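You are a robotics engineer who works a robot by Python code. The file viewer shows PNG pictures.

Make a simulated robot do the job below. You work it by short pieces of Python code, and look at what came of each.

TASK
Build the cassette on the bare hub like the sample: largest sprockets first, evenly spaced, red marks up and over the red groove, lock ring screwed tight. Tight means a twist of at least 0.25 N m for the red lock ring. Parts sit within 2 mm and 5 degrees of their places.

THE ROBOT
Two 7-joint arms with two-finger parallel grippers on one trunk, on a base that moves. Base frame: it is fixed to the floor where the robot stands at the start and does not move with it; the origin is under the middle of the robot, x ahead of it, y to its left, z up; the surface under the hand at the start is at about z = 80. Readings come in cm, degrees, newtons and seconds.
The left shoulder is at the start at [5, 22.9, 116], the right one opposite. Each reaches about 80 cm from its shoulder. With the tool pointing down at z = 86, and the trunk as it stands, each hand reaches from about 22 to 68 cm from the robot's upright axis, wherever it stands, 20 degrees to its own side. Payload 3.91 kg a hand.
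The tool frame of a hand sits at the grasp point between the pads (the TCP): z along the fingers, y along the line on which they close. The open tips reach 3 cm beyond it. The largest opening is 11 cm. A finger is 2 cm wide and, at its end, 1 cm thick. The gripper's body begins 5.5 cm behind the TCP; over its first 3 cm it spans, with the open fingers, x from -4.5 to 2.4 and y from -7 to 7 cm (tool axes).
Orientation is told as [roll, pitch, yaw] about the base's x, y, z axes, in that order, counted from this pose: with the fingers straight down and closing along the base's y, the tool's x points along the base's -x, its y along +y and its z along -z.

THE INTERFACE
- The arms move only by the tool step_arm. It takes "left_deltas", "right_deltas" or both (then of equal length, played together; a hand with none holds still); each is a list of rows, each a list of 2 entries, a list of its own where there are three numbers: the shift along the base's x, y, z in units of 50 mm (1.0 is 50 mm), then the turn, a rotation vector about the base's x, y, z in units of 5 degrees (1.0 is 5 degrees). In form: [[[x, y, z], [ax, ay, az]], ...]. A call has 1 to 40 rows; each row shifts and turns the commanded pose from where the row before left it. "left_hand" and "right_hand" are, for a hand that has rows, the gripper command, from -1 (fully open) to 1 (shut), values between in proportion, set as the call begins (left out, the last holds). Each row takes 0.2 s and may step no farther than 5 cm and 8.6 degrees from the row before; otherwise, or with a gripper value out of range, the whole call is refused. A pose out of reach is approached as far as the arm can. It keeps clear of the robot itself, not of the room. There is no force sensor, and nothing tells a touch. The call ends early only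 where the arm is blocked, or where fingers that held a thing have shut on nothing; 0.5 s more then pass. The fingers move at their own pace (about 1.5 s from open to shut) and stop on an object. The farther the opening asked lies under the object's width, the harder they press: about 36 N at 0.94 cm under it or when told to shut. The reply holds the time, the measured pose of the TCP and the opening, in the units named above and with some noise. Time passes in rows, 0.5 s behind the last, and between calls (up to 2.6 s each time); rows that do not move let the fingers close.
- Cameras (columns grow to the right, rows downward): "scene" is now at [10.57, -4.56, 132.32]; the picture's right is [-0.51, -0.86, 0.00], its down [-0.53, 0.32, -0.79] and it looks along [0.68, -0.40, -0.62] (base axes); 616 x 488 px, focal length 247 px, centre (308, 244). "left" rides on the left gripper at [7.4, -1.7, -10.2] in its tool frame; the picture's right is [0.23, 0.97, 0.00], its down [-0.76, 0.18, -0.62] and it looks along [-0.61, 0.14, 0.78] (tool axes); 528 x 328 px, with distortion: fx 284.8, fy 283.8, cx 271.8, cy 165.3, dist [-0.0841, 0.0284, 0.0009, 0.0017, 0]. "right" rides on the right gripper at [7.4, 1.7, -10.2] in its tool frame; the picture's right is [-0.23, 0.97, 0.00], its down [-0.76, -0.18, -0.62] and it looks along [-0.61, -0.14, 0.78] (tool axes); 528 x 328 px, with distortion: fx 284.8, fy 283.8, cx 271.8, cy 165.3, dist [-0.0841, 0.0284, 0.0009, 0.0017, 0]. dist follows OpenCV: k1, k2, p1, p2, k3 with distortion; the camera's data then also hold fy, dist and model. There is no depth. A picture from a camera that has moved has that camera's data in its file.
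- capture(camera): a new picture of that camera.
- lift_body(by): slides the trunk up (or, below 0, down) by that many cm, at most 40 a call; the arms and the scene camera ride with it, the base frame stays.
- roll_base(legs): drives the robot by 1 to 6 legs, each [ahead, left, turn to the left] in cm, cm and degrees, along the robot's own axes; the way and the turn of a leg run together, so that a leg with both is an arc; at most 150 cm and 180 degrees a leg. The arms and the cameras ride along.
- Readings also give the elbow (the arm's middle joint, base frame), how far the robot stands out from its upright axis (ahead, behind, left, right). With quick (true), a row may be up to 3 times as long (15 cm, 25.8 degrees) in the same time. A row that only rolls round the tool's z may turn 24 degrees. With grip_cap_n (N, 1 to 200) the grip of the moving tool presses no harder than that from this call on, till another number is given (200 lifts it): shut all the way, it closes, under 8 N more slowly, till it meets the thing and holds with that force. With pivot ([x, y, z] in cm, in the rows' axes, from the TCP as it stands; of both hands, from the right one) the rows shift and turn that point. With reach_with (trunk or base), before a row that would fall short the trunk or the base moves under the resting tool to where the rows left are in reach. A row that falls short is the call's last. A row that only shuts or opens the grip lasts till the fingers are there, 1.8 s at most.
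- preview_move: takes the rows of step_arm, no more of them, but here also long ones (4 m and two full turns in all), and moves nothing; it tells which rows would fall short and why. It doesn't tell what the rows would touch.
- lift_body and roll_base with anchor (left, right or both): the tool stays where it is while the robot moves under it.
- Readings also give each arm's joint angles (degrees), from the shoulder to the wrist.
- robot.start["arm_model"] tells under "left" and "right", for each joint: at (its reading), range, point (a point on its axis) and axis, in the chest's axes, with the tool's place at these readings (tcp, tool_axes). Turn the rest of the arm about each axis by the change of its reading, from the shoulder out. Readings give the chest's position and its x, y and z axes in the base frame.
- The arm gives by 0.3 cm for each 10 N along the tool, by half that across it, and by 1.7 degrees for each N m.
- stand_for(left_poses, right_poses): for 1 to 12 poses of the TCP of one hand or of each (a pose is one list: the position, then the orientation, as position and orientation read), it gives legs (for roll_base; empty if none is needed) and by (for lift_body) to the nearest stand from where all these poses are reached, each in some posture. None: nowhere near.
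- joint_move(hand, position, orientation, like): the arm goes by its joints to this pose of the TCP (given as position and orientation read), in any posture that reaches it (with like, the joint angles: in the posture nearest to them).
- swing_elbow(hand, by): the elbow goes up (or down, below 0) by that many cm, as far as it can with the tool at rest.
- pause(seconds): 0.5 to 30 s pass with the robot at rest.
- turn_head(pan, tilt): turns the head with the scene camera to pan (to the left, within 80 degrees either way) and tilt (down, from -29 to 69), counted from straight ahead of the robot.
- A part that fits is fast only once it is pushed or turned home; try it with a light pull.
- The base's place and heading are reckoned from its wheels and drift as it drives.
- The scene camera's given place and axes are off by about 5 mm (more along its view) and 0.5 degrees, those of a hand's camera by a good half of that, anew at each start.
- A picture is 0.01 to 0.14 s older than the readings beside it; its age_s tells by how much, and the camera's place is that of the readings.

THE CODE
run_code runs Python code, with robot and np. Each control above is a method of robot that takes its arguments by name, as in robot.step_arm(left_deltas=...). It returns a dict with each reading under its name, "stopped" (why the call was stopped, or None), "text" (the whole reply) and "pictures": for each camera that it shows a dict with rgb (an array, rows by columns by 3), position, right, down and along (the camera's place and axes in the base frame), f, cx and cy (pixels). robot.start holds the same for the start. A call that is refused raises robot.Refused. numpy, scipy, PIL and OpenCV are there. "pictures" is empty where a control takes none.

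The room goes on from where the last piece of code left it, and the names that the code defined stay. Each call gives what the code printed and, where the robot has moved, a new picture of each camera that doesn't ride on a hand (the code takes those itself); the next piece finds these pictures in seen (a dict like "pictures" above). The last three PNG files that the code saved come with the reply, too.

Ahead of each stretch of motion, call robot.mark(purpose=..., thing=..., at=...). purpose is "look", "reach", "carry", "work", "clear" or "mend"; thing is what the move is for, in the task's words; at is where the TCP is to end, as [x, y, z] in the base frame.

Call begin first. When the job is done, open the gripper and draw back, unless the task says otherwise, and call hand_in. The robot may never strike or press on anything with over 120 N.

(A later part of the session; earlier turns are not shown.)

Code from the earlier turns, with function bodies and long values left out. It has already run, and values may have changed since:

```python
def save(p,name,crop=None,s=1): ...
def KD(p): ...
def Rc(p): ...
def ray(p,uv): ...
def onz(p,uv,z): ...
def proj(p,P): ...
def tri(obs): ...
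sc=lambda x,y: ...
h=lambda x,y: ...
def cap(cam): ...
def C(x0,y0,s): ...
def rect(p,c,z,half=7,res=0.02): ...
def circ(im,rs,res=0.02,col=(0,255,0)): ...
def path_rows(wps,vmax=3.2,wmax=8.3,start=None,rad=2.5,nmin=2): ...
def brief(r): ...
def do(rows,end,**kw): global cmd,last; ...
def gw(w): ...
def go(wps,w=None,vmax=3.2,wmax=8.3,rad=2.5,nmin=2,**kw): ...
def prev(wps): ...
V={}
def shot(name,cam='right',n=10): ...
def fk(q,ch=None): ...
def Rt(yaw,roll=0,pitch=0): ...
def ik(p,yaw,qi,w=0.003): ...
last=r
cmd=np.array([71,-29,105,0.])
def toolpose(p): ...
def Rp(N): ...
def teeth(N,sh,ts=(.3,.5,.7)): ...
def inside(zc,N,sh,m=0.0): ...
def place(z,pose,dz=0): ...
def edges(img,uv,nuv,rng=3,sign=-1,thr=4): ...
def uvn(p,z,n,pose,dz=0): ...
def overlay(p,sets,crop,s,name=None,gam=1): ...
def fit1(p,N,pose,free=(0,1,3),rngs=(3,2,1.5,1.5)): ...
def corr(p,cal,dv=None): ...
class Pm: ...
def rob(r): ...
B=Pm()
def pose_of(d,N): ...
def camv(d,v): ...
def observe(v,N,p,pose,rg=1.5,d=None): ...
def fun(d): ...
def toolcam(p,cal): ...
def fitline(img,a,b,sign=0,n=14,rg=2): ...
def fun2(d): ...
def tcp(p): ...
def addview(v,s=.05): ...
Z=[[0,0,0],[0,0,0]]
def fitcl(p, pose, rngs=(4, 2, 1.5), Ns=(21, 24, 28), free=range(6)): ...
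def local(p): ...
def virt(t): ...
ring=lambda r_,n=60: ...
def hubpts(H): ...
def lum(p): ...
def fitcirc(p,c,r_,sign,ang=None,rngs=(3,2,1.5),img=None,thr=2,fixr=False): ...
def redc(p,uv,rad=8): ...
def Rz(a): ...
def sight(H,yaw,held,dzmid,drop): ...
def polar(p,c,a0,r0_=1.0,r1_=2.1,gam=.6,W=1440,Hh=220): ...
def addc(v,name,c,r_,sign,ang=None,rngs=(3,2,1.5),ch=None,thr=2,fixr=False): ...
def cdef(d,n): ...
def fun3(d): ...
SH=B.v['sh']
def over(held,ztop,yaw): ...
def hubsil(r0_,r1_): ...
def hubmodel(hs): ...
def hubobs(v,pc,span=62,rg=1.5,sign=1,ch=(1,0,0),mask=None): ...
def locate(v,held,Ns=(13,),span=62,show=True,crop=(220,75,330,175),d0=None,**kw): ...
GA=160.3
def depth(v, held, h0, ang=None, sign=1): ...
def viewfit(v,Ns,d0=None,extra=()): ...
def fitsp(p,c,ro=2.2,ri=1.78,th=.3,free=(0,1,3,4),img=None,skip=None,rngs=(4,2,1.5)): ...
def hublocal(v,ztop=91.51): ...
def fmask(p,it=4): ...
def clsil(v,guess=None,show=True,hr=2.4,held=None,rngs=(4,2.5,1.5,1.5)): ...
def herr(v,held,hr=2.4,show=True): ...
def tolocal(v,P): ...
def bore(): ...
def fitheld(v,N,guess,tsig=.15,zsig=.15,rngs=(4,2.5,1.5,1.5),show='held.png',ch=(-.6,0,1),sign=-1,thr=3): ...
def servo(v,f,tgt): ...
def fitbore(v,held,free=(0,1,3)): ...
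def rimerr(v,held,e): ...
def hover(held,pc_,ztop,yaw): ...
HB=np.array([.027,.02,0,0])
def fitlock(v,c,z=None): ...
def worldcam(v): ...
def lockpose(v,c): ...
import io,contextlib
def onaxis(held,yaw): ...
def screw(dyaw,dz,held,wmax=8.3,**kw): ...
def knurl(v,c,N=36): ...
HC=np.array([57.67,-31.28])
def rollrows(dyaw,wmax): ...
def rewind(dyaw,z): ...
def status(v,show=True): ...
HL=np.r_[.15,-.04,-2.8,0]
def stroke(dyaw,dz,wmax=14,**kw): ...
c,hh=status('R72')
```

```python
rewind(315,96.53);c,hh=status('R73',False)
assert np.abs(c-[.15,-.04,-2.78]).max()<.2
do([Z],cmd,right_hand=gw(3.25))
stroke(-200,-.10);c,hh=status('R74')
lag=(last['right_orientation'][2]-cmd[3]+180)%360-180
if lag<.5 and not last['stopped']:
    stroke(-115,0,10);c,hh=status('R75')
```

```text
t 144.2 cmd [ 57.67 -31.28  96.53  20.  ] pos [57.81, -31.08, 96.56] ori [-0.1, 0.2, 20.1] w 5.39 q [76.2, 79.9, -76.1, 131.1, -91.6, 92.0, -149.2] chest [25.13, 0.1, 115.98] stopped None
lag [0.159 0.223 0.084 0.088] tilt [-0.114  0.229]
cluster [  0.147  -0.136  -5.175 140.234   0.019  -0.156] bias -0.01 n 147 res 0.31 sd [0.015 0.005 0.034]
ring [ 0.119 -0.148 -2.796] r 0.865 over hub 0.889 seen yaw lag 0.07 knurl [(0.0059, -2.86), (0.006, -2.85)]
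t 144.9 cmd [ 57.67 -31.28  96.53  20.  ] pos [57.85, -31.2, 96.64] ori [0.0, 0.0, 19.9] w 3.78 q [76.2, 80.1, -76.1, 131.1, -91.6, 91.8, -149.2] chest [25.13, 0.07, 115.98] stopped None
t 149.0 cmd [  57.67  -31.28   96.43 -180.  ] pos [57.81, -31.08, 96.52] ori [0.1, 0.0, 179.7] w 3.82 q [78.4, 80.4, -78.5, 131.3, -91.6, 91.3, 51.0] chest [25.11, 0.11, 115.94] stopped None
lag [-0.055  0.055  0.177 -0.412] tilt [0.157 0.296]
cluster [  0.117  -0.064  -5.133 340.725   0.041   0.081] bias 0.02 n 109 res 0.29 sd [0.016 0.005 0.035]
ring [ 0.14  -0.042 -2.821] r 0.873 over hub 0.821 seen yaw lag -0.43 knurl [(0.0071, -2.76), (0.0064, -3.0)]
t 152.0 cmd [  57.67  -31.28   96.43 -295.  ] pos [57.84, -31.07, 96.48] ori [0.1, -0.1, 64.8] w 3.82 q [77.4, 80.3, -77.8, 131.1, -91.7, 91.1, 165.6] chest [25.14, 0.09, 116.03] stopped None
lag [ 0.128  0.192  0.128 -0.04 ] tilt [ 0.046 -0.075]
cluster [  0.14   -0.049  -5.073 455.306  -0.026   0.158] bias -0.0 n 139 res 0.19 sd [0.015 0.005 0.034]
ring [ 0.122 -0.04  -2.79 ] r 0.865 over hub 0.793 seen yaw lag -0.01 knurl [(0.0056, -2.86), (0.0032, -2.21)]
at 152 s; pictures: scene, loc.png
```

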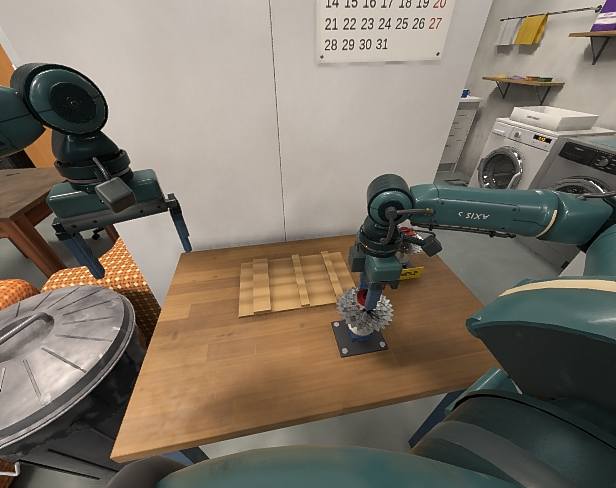

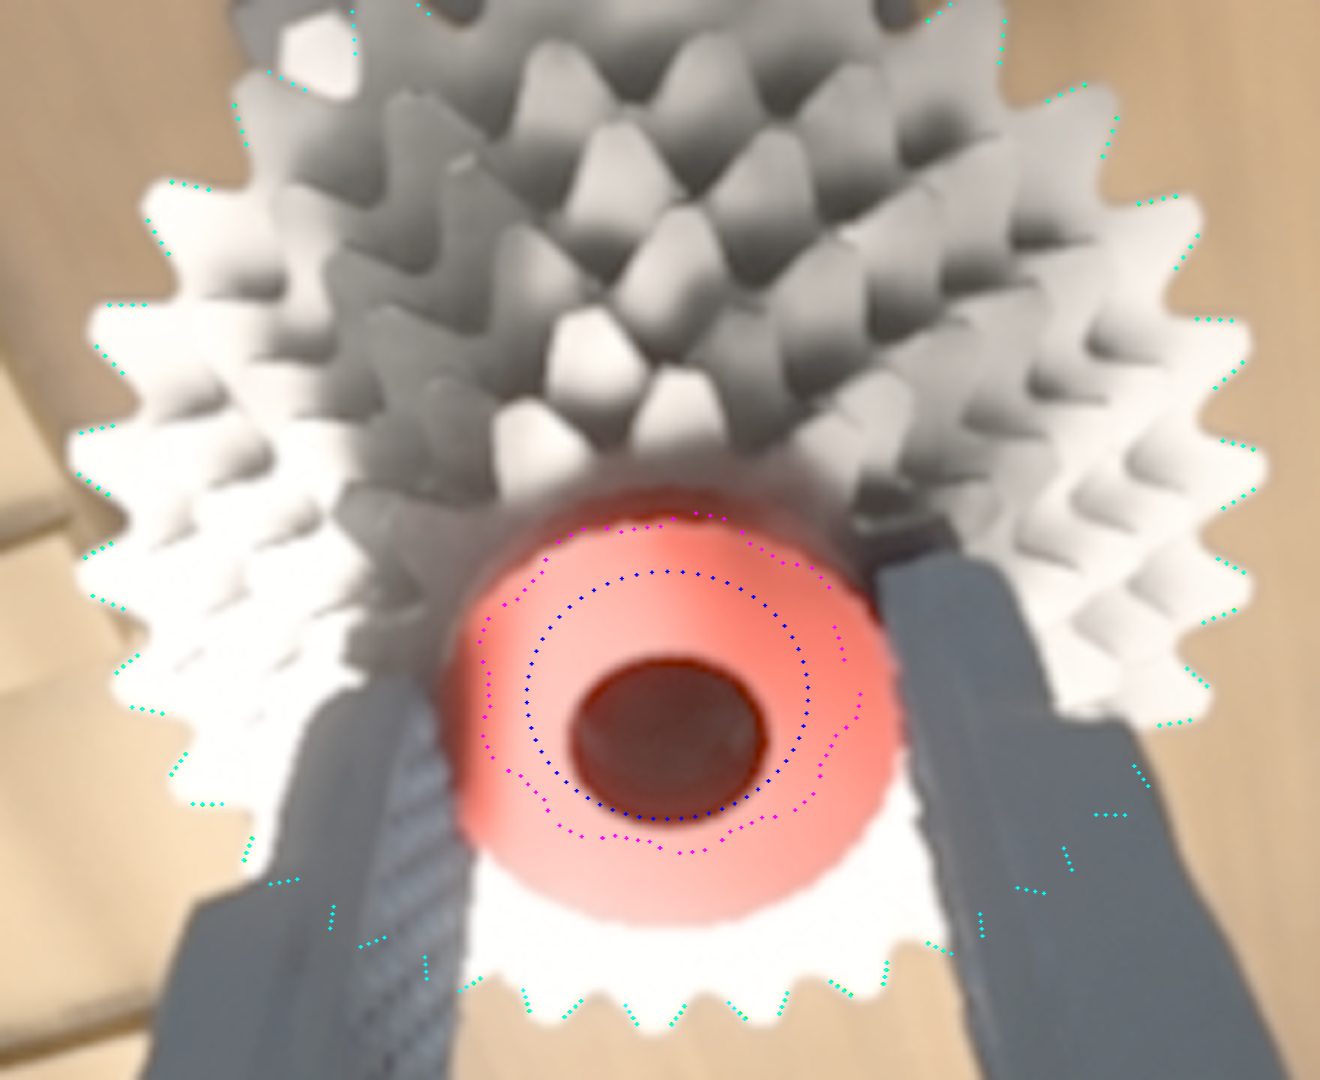

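```python
rewind(315,96.42);c,hh=status('R76',False)
assert np.abs(c-[.15,-.04,-2.78]).max()<.2
do([Z],cmd,right_hand=gw(3.2))
for j in range(4):
    stroke(-77.5,-.04 if j==0 else 0,10);c,hh=status('R77_%d'%j)
    lag=(last['right_orientation'][2]-cmd[3]+180)%360-180
    if lag>.45 or last['stopped']: break
```

```text
t 156.7 cmd [ 57.67 -31.28  96.42  20.  ] pos [57.82, -31.11, 96.48] ori [0.1, -0.1, 20.2] w 5.39 q [76.2, 80.4, -76.3, 131.2, -91.7, 91.3, -149.8] chest [25.13, 0.1, 115.97] stopped None
lag [0.022 0.043 0.113 0.128] tilt [ 0.106 -0.05 ]
cluster [  0.184  -0.015  -5.093 140.109  -0.168   0.122] bias -0.01 n 147 res 0.24 sd [0.015 0.005 0.034]
ring [ 0.164 -0.022 -2.795] r 0.863 over hub 0.808 seen yaw lag 0.19 knurl [(0.0059, 1.9), (0.0054, 1.9)]
t 157.9 cmd [ 57.67 -31.28  96.42  20.  ] pos [57.77, -31.11, 96.48] ori [0.0, 0.0, 20.0] w 3.92 q [76.2, 80.3, -76.3, 131.2, -91.7, 91.6, -149.4] chest [25.11, 0.07, 115.97] stopped None
t 160.4 cmd [ 57.67 -31.28  96.38 -57.5 ] pos [57.82, -31.09, 96.38] ori [-0.1, -0.1, -56.6] w 3.85 q [77.7, 80.1, -78.1, 131.1, -91.7, 91.3, -72.9] chest [25.09, 0.09, 115.98] stopped None
lag [0.148 0.092 0.201 1.132] tilt [-0.052  0.007]
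cluster [  0.167   0.001  -5.032 216.435   0.055   0.081] bias -0.01 n 147 res 0.28 sd [0.015 0.005 0.033]
ring [ 0.168 -0.032 -2.723] r 0.869 over hub 0.82 seen yaw lag 1.37 knurl [(0.0063, 0.37), (0.0054, -0.07)]
at 160 s; pictures: scene, loc.png
```

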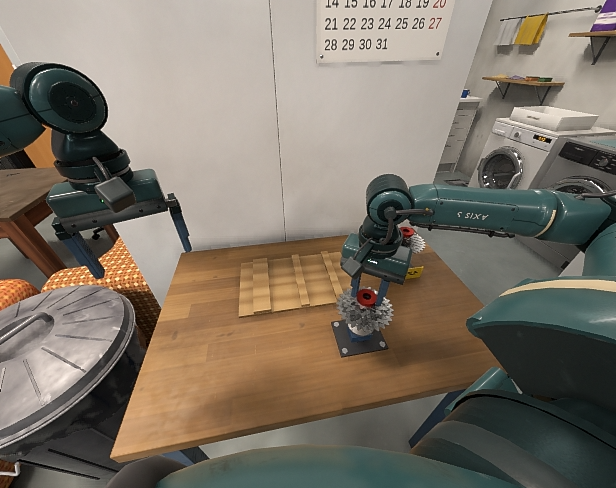

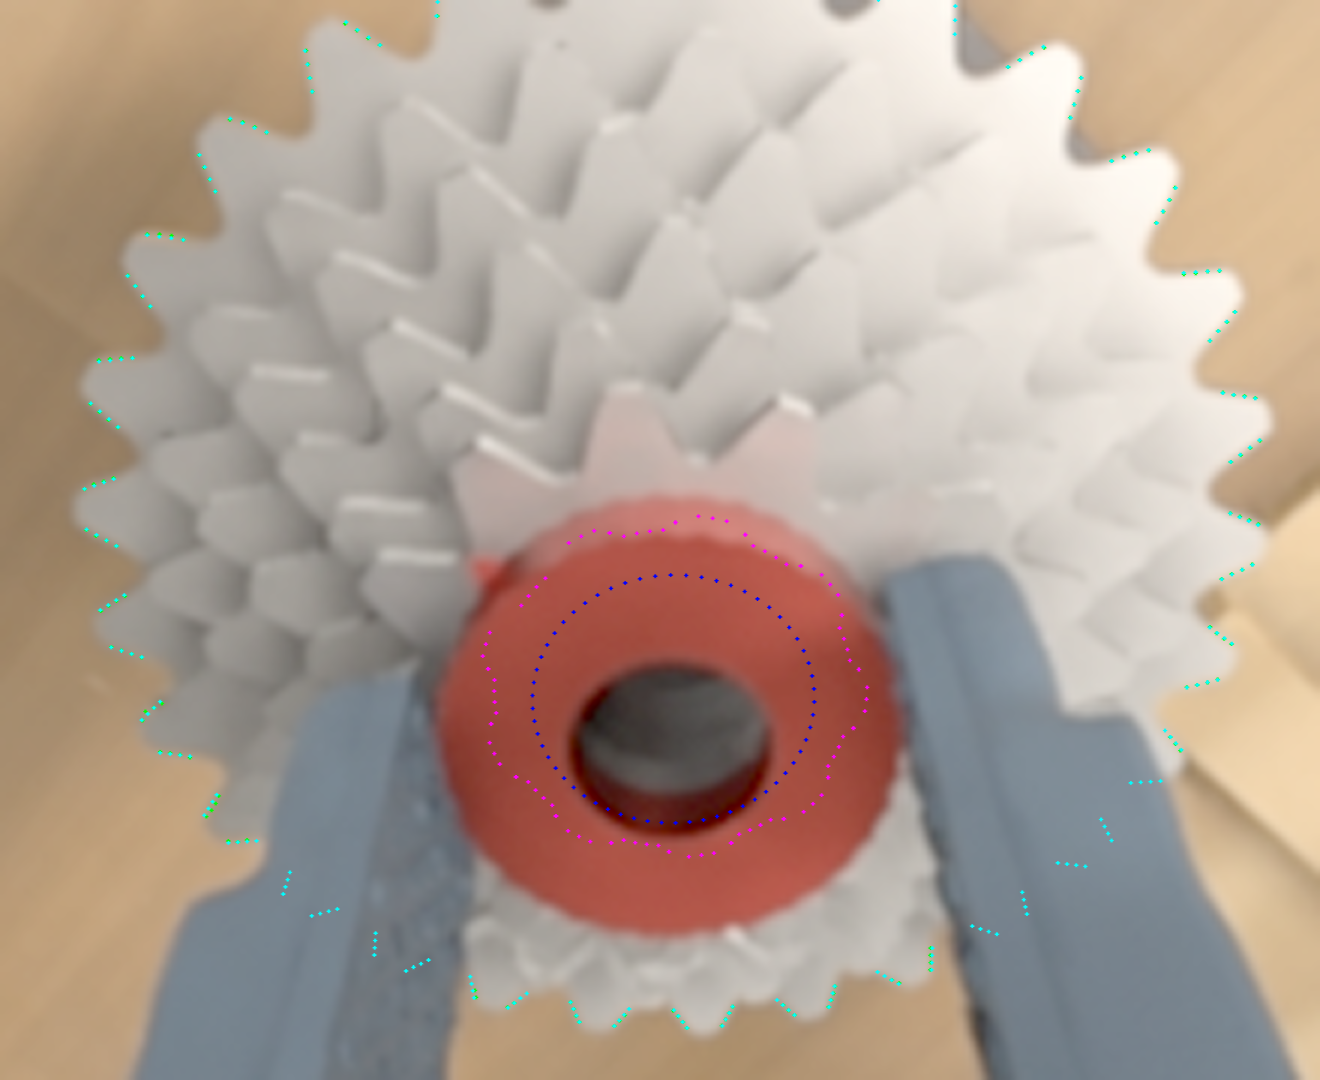

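```python
robot.mark(purpose="clear",thing="red lock ring and finished cassette",at=[57,-37,110])
rows,end=path_rows([cmd+[0,0,3.5,0]],vmax=2.0)
do([Z,Z]+rows,end,right_hand=-1)
p=shot('R78');print(tcp(p)[0]-cmd);top,ps=clsil('R78',show=False);lc=local(p)
print('seen yaw lag',GA-ps[3]-cmd[3],'knurl',knurl('R78',top+[0,-.03,.81]))
sets=[]
for j,N in enumerate((28,24,21,18,15,13)):
    q=ps.copy();q[2]+=.5*(j-2);z,n=teeth(N,SH,(.15,.5,.85));sets.append(proj(lc,place(z*np.exp(1j*np.pi/N),q)))
    if j>2:
        with contextlib.redirect_stdout(io.StringIO()): f=fitheld('R78',N,q,tsig=.5,zsig=.1,rngs=(1.5,1.5),ch=(0,0,1),sign=0,show=None,thr=2)
        print(N,f-q)
a=overlay(p,sets,(165,0,385,160),6,'a.png',.8);save(p,'b.png',s=2)
```

```text
t 163.0 cmd [ 57.67 -31.28  99.88 -57.5 ] pos [57.81, -31.12, 100.01] ori [-0.1, 0.1, -57.6] w 10.97 q [81.3, 79.9, -74.0, 130.8, -86.3, 96.7, -71.6] chest [25.13, 0.1, 115.97] stopped None
[-0.035 -0.012  0.267 -0.196]
cluster [  0.094   0.044  -8.605 217.917   0.095   0.122] bias -0.01 n 172 res 0.25 sd [0.017 0.005 0.046]
seen yaw lag -0.11654946279853107 knurl [(0.0063, 1.71), (0.0064, 1.88)]
18 [ 0.09  -0.052 -0.11  -0.012  0.103 -0.073]
15 [ 0.067 -0.045 -0.083 -0.305 -0.305 -0.38 ]
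13 [ 0.023 -0.018 -0.013 -0.057 -0.262  0.039]
at 163 s; pictures: scene, a.png, b.png
```

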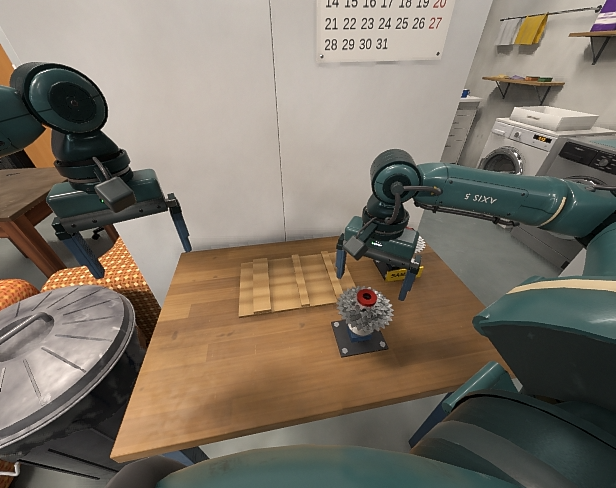

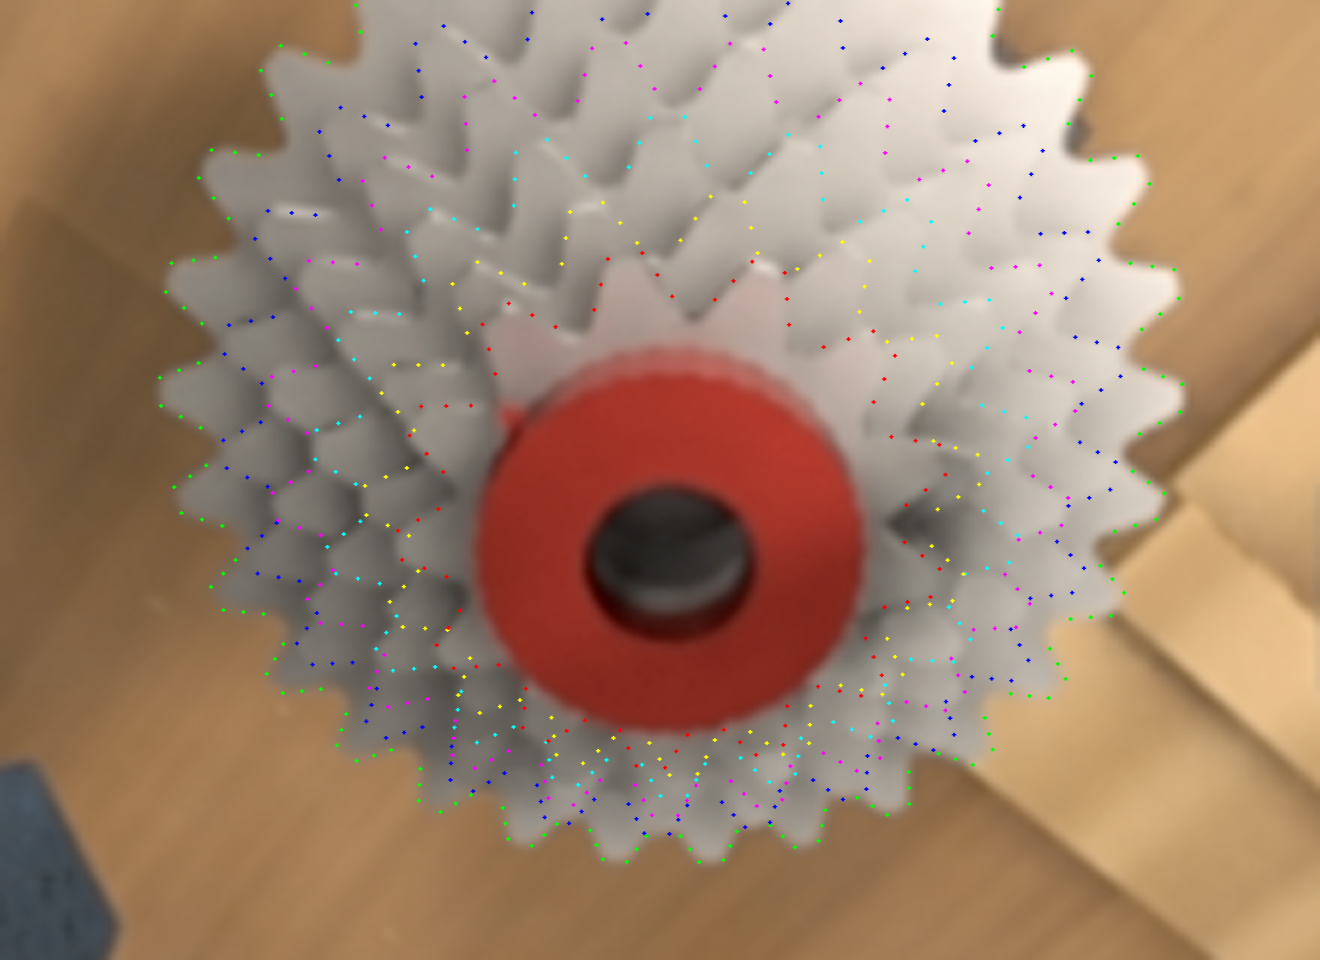

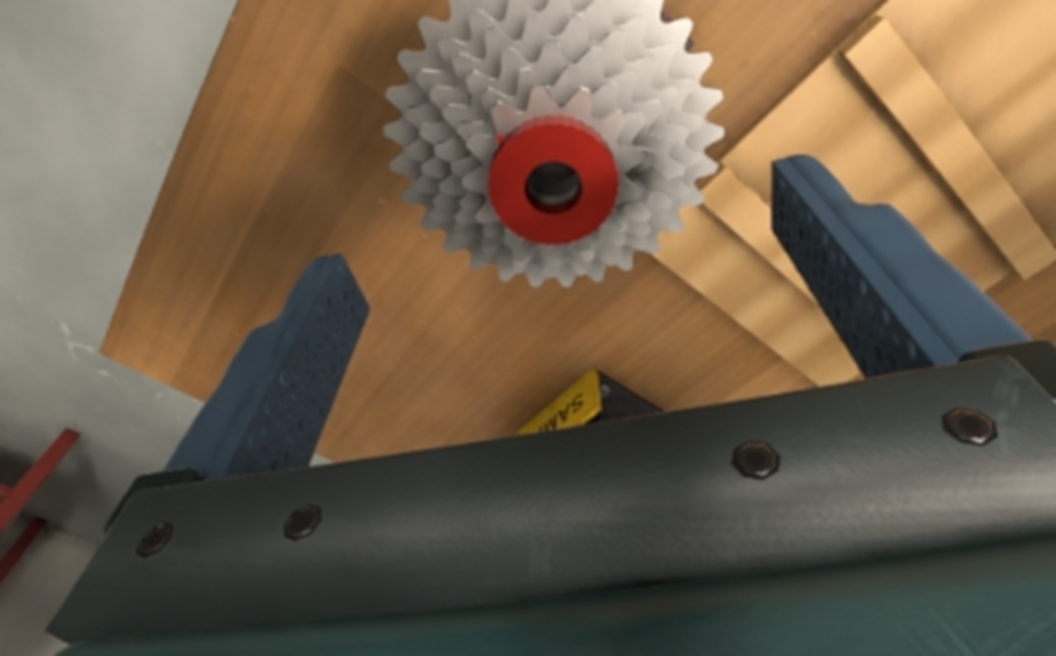

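```python
go([[57,-37,110,-57.5]])
s=shot('S79','scene');save(s,'b.png',(220,210,470,370),5)
ims=[]
for v,cr,sc2 in(('R1',(130,55,230,155),7),('R2',(0,55,100,155),7)):
    pc=camv(B.v,v);f=fit1(pc,28,[70.4,-56.17,90.51,GA+180/28],rngs=(2,1.5,1.5));print(v,f)
    q=f[0].copy();q[3]-=180/28;sets=[]
    for j,N in enumerate((28,24,21,18,15,13)):
        z,n=teeth(N,SH,(1.,));sets.append(proj(pc,place(z*np.exp(1j*np.pi/N),q,.5*j)))
    sets.append(proj(pc,place(np.r_[ring(2.0,40),ring(.866,20)],q,2.49+.8)))
    ims.append(overlay(V[v],sets,cr,sc2,gam=.8))
save(np.hstack(ims),'a.png')
```

```text
t 164.6 cmd [ 57.  -37.  110.  -57.5] pos [56.77, -36.82, 109.95] ori [-0.1, 0.1, -57.7] w 10.97 q [90.5, 84.3, -63.3, 122.4, -74.5, 112.8, -81.1] chest [25.13, 0.1, 115.97] stopped None
R1 (array([ 70.359, -56.016,  90.51 , 166.714]), np.float64(0.08), np.float64(0.12), np.int64(149))
R2 (array([ 70.357, -56.1  ,  90.51 , 166.792]), np.float64(0.07), np.float64(0.12), np.int64(73))
at 165 s; pictures: scene, b.png, a.png
```

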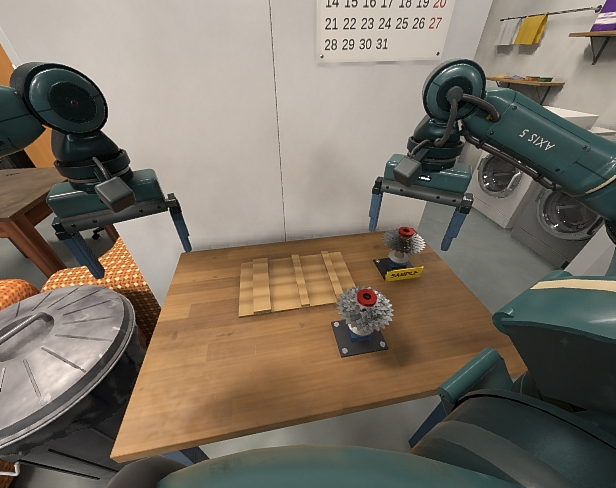

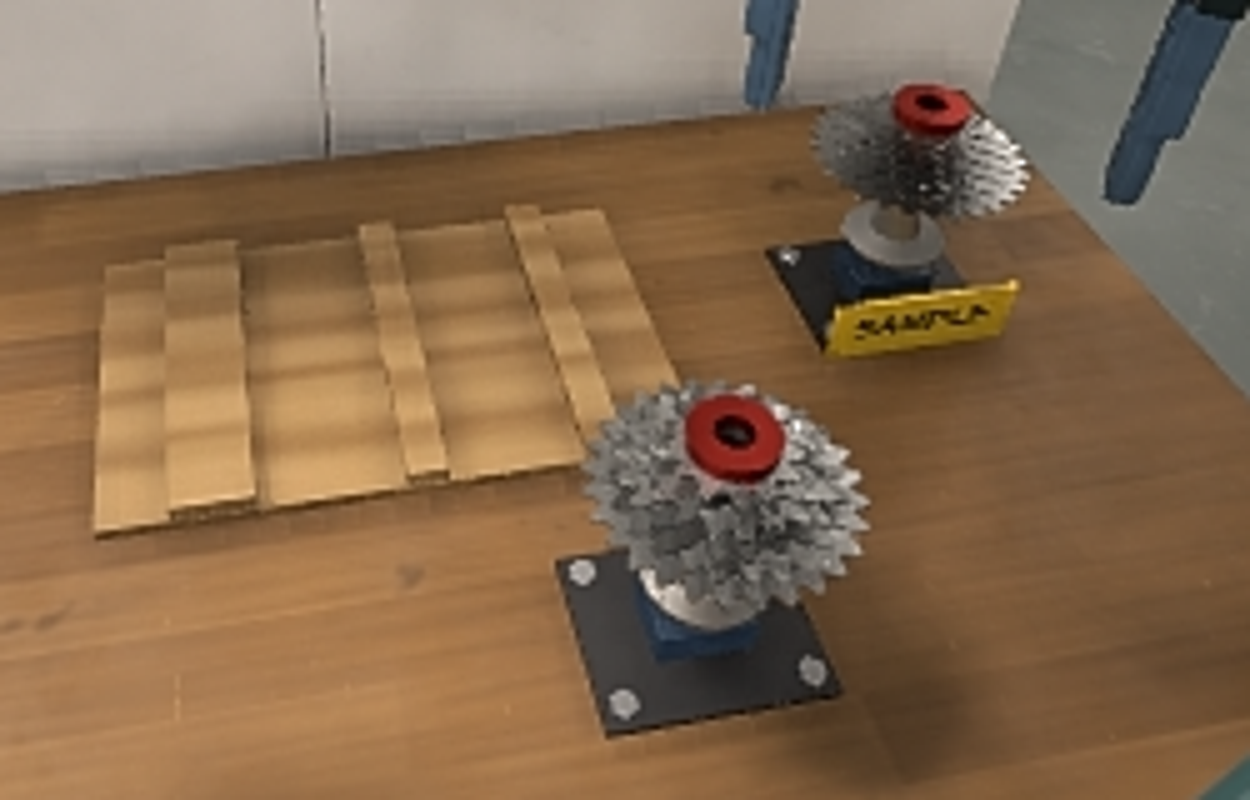

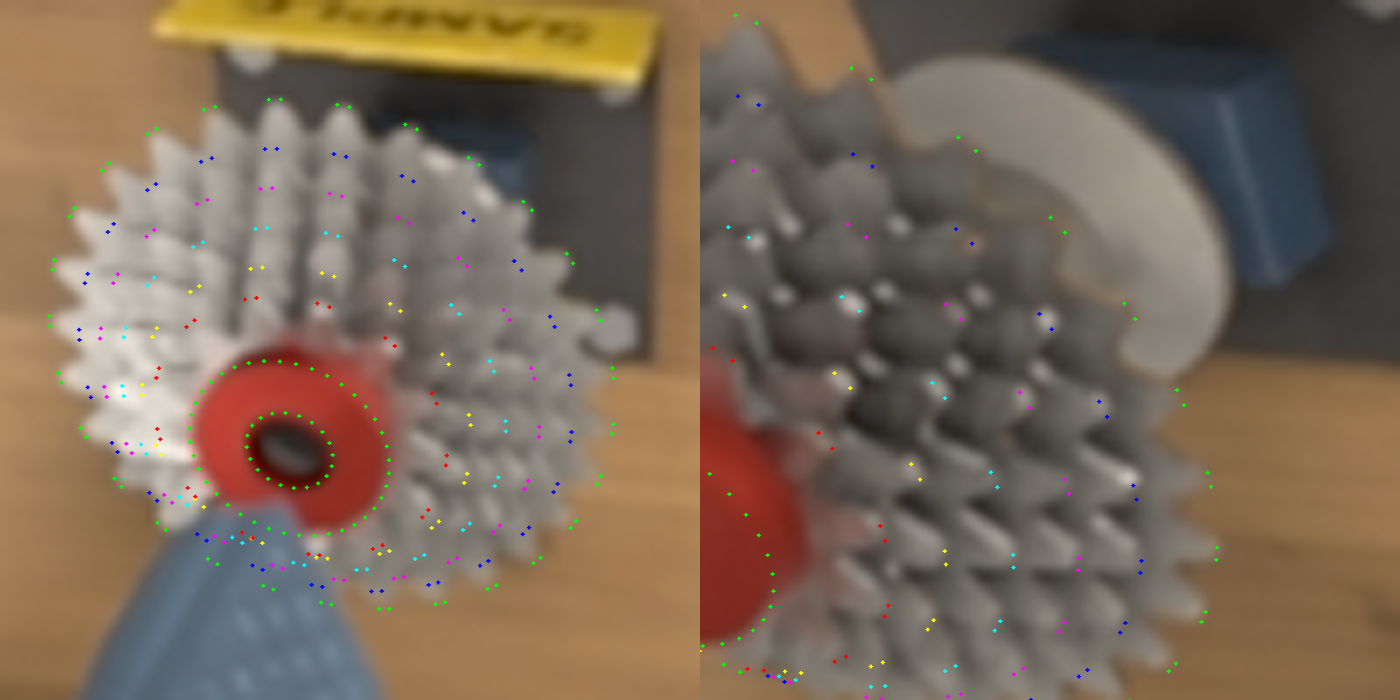

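Request:
hand_in()

```text
Handed in.
```

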